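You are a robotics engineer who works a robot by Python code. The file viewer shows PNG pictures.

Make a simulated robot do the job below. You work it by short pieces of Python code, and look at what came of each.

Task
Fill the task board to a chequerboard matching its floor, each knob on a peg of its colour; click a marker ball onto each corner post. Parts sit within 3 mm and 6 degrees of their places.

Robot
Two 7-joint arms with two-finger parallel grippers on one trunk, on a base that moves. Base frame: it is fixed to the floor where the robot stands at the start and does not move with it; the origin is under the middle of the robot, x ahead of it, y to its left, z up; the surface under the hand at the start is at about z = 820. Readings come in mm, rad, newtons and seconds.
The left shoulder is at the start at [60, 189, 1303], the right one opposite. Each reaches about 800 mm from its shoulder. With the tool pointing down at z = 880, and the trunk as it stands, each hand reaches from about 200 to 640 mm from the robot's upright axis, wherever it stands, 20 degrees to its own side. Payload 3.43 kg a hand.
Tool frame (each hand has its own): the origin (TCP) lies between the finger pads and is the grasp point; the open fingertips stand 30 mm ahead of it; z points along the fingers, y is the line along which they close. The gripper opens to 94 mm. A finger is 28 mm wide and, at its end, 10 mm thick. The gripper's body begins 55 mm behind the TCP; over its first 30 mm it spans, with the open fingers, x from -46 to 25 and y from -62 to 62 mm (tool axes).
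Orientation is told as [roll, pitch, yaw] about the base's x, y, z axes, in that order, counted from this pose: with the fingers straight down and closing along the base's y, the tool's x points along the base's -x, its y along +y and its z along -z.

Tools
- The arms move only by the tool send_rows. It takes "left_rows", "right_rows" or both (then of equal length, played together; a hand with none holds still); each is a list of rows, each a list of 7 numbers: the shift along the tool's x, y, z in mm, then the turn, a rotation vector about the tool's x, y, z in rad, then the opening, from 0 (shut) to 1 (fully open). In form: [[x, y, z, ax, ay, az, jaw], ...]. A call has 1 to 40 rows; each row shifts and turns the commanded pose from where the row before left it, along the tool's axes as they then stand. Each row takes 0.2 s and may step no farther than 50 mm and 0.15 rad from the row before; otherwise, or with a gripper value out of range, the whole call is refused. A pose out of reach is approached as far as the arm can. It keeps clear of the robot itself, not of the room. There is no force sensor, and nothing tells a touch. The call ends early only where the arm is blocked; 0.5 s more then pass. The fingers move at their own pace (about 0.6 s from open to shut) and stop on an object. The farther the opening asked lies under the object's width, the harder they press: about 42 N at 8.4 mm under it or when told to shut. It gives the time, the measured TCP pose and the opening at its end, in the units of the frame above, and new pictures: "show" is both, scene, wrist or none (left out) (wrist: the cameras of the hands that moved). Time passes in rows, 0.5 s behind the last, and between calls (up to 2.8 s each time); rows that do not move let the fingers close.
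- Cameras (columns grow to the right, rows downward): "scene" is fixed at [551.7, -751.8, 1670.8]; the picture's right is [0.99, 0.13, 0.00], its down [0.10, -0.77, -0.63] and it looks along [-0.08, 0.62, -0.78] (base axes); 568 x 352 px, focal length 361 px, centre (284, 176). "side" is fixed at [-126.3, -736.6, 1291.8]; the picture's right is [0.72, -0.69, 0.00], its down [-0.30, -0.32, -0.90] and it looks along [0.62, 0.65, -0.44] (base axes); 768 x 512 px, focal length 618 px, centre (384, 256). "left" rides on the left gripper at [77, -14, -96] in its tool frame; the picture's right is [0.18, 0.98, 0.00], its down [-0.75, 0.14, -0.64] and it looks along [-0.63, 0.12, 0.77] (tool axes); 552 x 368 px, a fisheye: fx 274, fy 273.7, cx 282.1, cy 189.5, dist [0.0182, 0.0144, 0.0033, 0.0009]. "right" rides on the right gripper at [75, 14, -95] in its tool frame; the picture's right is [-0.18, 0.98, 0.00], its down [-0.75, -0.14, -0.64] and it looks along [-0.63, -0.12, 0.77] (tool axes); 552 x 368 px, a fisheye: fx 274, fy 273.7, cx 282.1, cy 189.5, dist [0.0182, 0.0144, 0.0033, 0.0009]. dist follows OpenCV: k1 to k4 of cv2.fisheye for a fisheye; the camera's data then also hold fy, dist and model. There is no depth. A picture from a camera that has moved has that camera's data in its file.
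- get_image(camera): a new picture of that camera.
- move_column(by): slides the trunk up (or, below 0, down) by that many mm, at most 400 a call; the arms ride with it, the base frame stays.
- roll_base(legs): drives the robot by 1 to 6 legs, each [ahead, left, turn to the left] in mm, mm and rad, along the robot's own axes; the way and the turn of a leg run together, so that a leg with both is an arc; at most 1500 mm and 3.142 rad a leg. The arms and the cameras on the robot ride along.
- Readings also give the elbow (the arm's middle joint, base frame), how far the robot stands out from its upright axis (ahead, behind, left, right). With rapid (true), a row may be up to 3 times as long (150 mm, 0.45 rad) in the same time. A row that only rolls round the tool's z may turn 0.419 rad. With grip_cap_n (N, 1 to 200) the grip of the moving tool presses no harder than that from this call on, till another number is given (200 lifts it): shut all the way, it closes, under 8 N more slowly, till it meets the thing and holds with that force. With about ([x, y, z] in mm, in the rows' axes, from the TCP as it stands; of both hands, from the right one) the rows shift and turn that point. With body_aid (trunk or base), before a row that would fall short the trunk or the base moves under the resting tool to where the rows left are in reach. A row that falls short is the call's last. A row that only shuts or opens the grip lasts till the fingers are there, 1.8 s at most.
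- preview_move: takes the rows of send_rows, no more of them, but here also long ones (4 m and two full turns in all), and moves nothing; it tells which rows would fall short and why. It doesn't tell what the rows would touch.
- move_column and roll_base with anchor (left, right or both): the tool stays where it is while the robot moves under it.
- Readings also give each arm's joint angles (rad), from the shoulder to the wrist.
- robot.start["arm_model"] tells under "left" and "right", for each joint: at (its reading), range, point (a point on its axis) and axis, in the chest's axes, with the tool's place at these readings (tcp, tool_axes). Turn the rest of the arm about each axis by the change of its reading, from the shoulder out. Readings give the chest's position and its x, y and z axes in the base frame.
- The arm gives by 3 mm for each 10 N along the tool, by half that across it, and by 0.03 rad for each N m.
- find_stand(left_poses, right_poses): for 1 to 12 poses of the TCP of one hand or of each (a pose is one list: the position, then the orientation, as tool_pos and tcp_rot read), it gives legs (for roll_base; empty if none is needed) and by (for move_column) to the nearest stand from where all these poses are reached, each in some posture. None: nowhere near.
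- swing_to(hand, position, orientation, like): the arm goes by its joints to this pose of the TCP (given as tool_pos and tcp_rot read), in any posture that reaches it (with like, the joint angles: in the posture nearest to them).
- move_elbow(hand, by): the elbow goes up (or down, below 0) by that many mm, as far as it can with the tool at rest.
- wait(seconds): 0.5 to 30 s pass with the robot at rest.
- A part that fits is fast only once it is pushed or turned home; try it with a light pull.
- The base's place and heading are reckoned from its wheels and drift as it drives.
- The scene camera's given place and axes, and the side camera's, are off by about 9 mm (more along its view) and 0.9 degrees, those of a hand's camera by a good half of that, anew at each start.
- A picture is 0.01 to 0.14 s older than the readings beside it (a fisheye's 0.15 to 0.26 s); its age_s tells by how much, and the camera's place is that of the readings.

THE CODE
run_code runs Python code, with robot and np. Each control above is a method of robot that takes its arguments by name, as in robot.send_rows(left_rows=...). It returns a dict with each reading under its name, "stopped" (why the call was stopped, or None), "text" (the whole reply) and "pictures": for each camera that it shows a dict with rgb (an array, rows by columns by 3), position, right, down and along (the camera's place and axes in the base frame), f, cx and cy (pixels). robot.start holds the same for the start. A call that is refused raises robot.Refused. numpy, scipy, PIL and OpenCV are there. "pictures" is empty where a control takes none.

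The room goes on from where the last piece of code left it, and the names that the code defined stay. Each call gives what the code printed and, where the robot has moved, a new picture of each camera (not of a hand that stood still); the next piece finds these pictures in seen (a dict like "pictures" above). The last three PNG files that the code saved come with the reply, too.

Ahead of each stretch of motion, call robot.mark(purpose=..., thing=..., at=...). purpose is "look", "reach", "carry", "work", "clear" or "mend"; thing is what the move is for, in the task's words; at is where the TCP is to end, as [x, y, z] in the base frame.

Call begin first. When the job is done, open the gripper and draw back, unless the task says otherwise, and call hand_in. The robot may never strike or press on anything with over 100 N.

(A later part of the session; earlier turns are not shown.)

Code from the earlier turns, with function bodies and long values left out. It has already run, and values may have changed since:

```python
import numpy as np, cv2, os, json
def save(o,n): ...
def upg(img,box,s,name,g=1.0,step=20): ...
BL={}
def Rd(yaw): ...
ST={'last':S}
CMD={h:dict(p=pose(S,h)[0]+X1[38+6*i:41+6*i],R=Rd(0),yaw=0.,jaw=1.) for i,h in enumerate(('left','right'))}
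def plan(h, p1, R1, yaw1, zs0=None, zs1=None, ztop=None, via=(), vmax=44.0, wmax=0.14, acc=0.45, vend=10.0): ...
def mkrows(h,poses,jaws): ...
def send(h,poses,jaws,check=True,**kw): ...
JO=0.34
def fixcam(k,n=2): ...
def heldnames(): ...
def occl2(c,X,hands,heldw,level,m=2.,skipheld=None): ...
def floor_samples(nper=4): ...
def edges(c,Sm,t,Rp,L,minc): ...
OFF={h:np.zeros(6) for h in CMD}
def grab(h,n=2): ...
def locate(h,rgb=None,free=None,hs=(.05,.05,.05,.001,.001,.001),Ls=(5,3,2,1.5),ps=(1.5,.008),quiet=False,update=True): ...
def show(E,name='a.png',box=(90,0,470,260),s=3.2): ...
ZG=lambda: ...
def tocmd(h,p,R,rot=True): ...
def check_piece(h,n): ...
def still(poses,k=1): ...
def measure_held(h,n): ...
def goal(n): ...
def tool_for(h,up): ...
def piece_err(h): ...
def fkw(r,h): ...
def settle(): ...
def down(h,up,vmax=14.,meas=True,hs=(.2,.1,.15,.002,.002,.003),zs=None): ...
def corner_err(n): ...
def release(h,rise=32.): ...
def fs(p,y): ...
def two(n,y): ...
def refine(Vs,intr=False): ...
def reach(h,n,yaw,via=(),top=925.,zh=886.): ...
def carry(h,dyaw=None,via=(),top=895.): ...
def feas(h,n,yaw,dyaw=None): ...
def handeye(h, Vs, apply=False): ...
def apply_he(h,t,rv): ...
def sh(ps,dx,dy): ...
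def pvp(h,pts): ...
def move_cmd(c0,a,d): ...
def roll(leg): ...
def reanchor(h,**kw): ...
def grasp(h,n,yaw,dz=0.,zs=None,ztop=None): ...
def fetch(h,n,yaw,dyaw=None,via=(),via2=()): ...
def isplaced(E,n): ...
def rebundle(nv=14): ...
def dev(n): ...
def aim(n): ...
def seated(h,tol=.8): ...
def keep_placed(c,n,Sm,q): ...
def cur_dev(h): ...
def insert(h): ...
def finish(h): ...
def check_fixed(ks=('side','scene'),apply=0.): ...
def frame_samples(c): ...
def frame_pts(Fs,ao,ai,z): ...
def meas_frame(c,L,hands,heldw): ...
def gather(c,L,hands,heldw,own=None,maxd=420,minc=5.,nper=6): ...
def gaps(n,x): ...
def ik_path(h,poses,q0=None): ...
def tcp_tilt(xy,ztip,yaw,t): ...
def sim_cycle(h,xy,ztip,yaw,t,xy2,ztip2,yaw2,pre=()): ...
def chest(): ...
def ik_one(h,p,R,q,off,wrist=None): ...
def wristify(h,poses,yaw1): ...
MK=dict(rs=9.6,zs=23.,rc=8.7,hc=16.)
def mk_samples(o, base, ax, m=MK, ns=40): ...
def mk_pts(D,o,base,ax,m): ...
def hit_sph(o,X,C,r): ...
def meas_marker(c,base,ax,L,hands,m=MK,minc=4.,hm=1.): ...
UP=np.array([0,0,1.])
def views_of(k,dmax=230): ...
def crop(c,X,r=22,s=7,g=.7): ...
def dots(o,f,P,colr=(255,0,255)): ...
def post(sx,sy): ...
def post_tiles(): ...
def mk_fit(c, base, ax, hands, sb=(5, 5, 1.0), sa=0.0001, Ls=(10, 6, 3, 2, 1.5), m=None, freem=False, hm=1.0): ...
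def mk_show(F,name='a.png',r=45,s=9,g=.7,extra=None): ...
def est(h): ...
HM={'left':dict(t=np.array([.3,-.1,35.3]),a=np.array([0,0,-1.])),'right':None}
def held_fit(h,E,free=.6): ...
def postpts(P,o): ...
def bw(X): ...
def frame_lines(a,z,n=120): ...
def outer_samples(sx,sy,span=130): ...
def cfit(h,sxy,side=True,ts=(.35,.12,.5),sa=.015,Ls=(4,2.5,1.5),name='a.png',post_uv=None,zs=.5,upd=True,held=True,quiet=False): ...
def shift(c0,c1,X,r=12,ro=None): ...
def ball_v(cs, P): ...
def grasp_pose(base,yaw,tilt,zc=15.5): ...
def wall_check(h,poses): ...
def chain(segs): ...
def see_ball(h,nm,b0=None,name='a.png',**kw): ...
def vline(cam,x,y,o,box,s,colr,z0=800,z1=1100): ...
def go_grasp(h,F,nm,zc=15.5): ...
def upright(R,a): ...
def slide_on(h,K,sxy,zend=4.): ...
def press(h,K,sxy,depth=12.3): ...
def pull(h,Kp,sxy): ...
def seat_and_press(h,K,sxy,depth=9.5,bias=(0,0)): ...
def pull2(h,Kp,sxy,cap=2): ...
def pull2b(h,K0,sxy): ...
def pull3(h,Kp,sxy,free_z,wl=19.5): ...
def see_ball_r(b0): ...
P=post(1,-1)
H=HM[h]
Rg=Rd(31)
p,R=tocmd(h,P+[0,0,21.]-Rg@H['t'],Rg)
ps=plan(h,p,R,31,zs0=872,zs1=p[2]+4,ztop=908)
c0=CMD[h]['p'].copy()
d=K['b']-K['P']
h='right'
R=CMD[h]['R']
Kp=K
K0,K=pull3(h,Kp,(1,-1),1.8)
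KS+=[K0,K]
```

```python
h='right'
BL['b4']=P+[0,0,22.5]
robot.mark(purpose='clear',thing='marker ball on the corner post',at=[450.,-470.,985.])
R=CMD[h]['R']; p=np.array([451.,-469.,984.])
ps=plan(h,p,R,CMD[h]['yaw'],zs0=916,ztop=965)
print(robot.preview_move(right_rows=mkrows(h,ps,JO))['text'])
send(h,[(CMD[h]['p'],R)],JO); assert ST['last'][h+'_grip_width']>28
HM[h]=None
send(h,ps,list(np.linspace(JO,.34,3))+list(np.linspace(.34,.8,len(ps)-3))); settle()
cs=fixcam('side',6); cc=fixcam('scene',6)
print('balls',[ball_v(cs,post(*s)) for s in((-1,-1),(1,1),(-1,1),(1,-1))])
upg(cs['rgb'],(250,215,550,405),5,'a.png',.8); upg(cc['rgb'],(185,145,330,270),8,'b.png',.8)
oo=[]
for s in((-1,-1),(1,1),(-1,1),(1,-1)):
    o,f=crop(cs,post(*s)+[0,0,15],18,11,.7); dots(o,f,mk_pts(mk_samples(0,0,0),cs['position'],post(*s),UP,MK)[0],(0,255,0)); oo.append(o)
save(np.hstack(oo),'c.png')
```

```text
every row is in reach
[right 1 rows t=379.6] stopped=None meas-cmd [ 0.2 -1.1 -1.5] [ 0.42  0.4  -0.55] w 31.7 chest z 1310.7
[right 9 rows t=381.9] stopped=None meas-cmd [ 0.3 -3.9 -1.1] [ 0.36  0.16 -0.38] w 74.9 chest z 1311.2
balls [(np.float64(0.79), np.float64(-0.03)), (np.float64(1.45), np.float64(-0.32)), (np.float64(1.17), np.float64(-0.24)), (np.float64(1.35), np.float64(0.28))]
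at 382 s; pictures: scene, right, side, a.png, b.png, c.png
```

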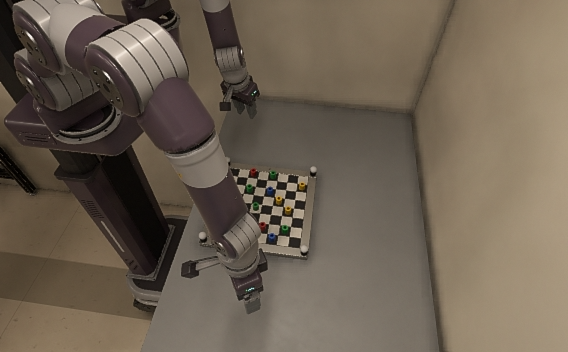

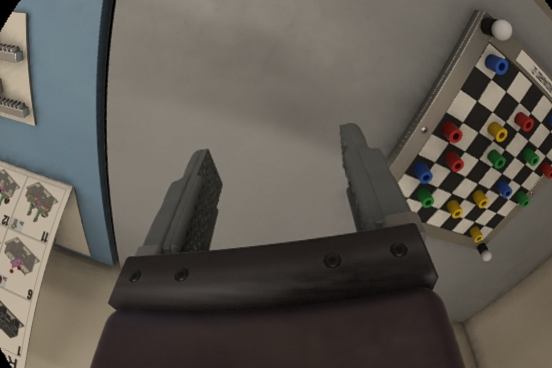

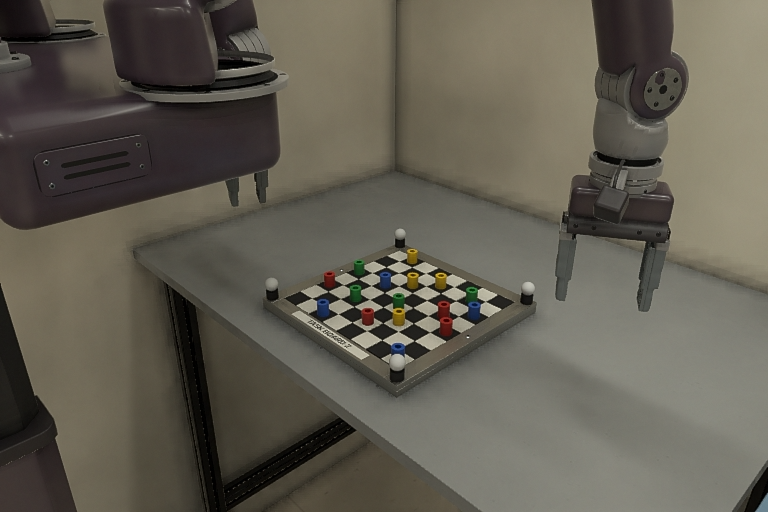

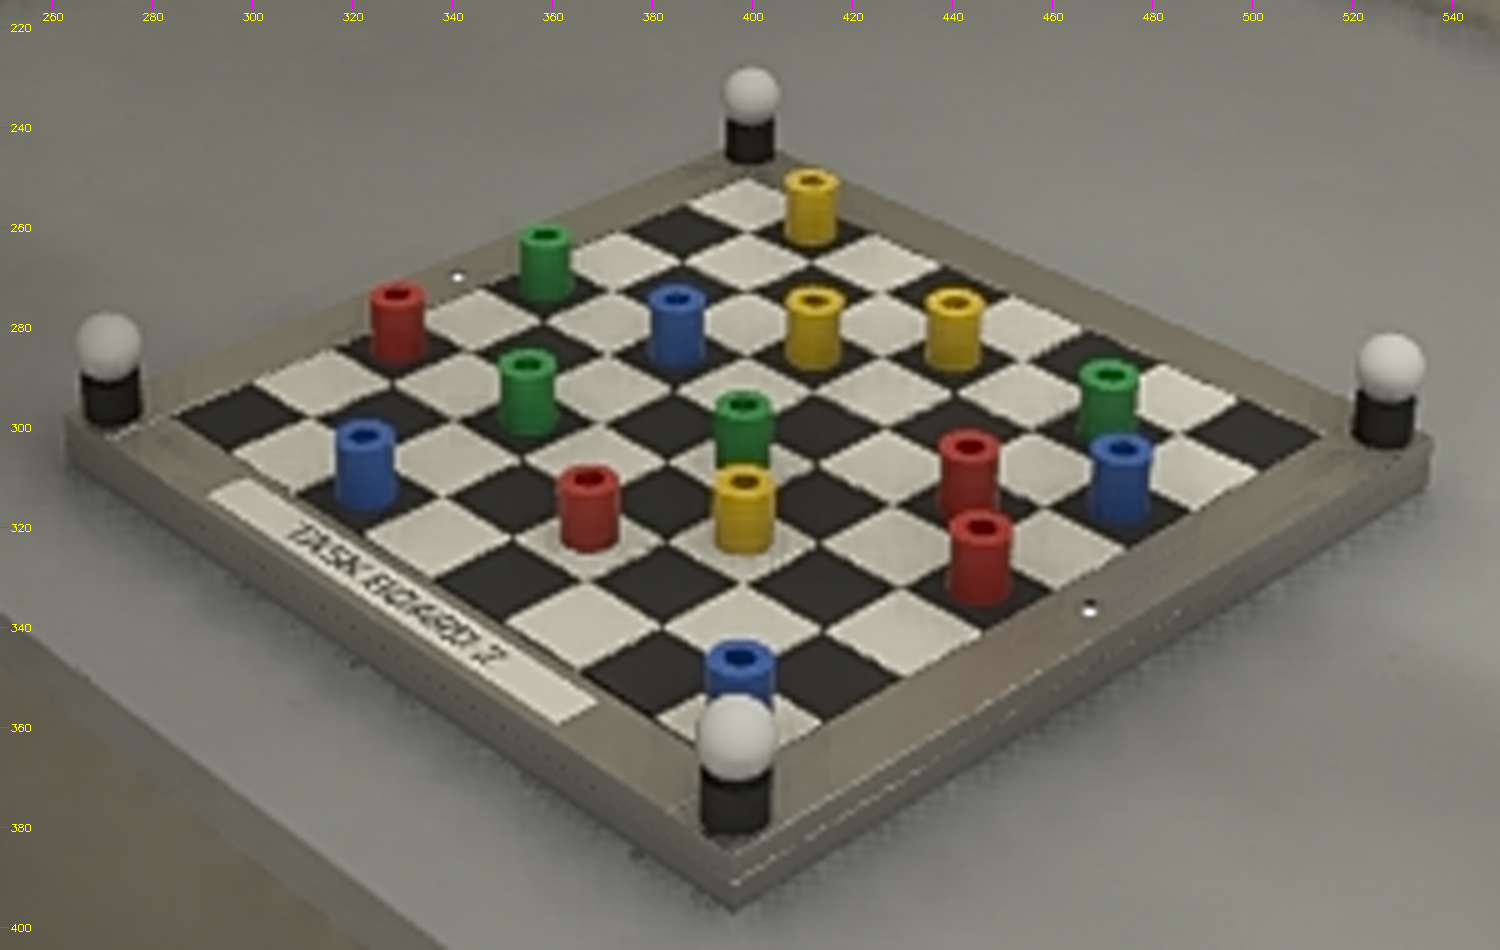

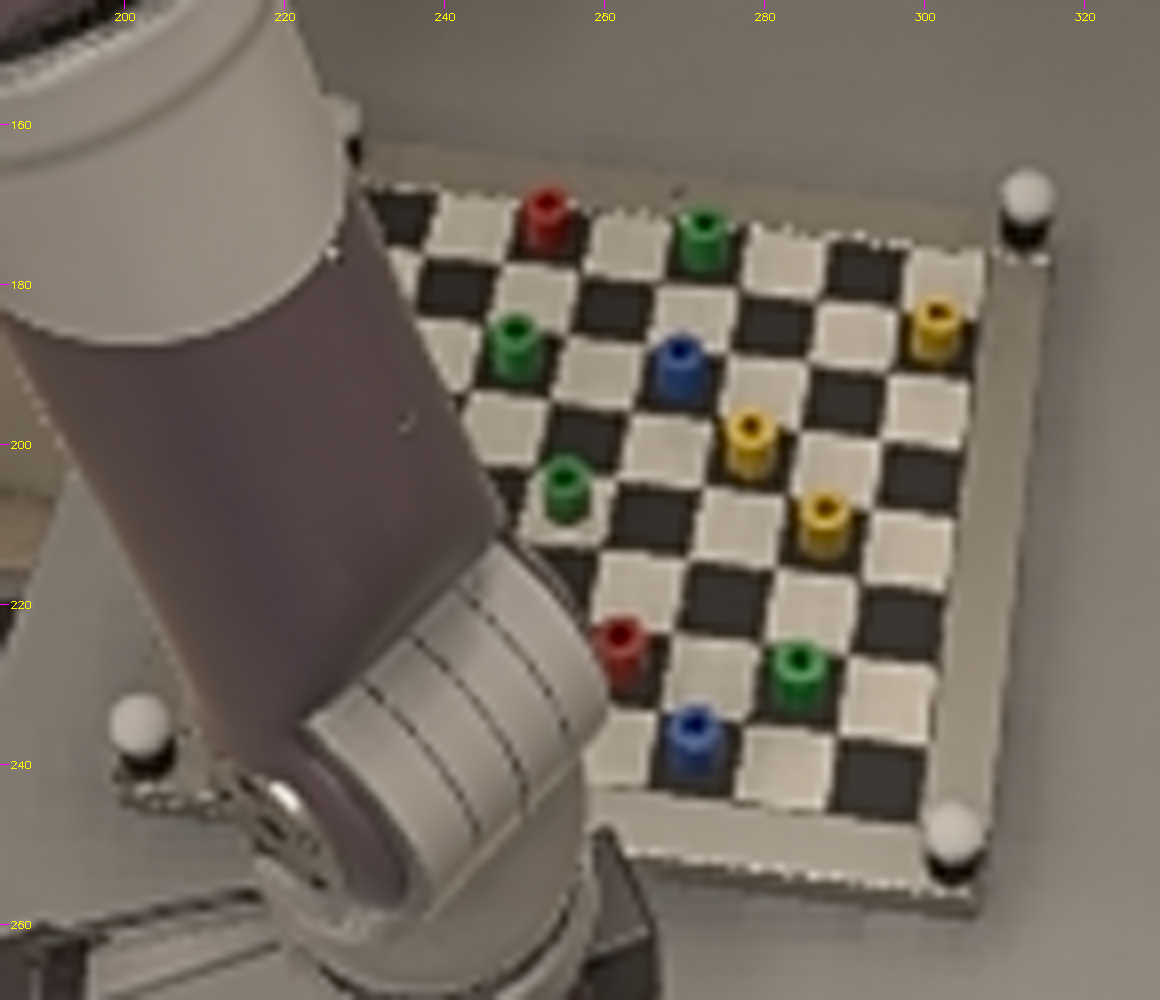

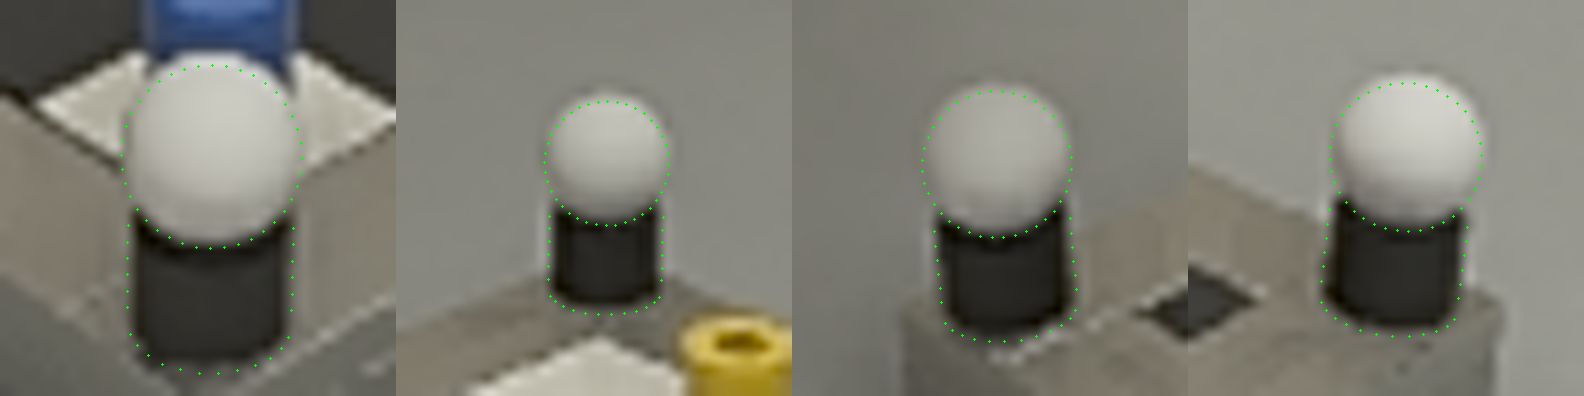

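```python
_=check_fixed(('side',))
for s in((-1,-1),(1,1),(-1,1),(1,-1)):
    Pp=post(*s); F=mk_fit(cs,Pp+[0,0,.8],UP,[],sb=(.4,.4,3.),sa=.05,Ls=(2.5,1.5))
    print(s,'base-post',(F['b']-Pp).round(2),'lean deg',np.degrees(F['a'][:2]).round(1))
E=locate('right',ps=(3,.006),Ls=(8,5,3,2,1.5),update=False)
F=mk_fit(E['cam'],post(-1,-1)+[0,0,.8],UP,[],sb=(.4,.4,3.),sa=.05,Ls=(3,2,1.5)); print('near-right from right cam',(F['b']-post(-1,-1)).round(2),np.degrees(F['a'][:2]).round(1))
print(ST['last']['text'])
```

```text
BL4 hand (array([ 0.31, -0.  ]), -0.09) fixed (array([1.37, 0.54]), -0.46) [30] 0.19
BS4 hand (array([0.44, 0.14]), 0.29) fixed (array([0.69, 0.36]), 0.37) [46] 0.13
BT4 hand (array([-0.44,  0.2 ]), 0.3) fixed (array([0.11, 0.25]), 0.43) [27] 0.15
BV5 hand (array([-0.36, -0.09]), -0.23) fixed (array([0.45, 0.26]), -0.1) [32] 0.15
GL3a hand (array([0.19, 0.16]), -0.61) fixed (array([0.74, 0.53]), -0.71) [50] 0.24
GL3b hand (array([ 0.33, -0.62]), 0.25) fixed (array([ 0.21, -0.93]), 0.21) [13] 0.07
GS4 hand (array([-0.22, -0.12]), -0.29) fixed (array([0.32, 0.53]), -0.49) [40] 0.22
GT4 hand (array([-0.4 ,  0.25]), -0.03) fixed (array([-0.03, -0.02]), -0.22) [21] 0.05
RI3 hand (array([-0.27,  0.07]), 0.15) fixed (array([-0.06,  0.38]), 0.22) [27] 0.13
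RL3 hand (array([ 0.1 , -0.48]), -0.3) fixed (array([ 0.51, -0.58]), -0.91) [48] 0.23
RT5 hand (array([ 0.09, -0.61]), 0.2) fixed (array([ 0.55, -0.04]), 0.22) [66] 0.18
RU5 hand (array([-0.17,  0.7 ]), 0.12) fixed (array([0.14, 0.77]), -0.11) [60] 0.24
YL4 hand (array([0.19, 0.52]), -0.12) fixed (array([0.57, 0.98]), -0.32) [49] 0.24
YO4 hand (array([ 0.27, -0.51]), 0.07) fixed (array([ 0.78, -0.22]), 0.02) [48] 0.23
YP5 hand (array([0.5 , 0.41]), -0.4) fixed (array([0.74, 0.79]), -0.99) [61] 0.18
YT4 hand (array([-0.16,  0.4 ]), 0.18) fixed (array([-0.28,  0.5 ]), -0.21) [68] 0.24
(-1, -1) base-post [0.01 0.01 0.08] lean deg [3.  2.1]
(1, 1) base-post [0.04 0.06 1.18] lean deg [-0.4 -0.3]
(-1, 1) base-post [-0.08  0.13  1.03] lean deg [ 0.1 -0.5]
(1, -1) base-post [ 0.09 -0.05  0.88] lean deg [1.2 0.4]
 vis-cmd [-1.75 -2.08  0.16] [ 0.14  0.14 -0.44] sd [0.63 0.4  0.74] [0.13 0.12 0.1 ]
   {'RT5': (41, 0.06), 'RL3': (21, 0.07), 'RI3': (10, 0.05), 'BL4': (19, 0.16), 'BV5': (12, 0.09), 'YO4': (42, 0.1), 'GS4': (42, 0.1)}
near-right from right cam [-0.28 -0.14  0.62] [-0.2  1.9]
time_s: 382.4
left_tool_pos: [341.0, 69.6, 976.2]
left_tcp_rot: [0.005, -0.243, 1.186]
left_grip_width: 31.8
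left_joint angles: [-0.367, -0.058, 1.62, 1.424, -1.009, 0.288, 2.538]
left_elbow: [249.4, 48.9, 1438.9]
right_tool_pos: [451.3, -472.8, 982.9]
right_tcp_rot: [0.003, 0.0, 0.545]
right_grip_width: 74.9
right_joint angles: [0.534, 0.766, 0.531, 1.524, 0.002, 0.321, -1.079]
right_elbow: [346.8, -414.8, 1437.0]
trunk travel left (down, up): [-883.0, 107.0]
robot x, y, heading: [51.2, -88.9, 0.008]
stands out: [450.0, 260.0, 272.0, 443.0]
chest position: [53.0, -85.5, 1311.2]
chest axes: [[1.0, 0.0034, -0.0013], [-0.0034, 1.0, 0.0009], [0.0013, -0.0009, 1.0]]
at 382 s; pictures: none, as the robot has not moved
```

Request:
hand_in()

```text
Handed in.
```

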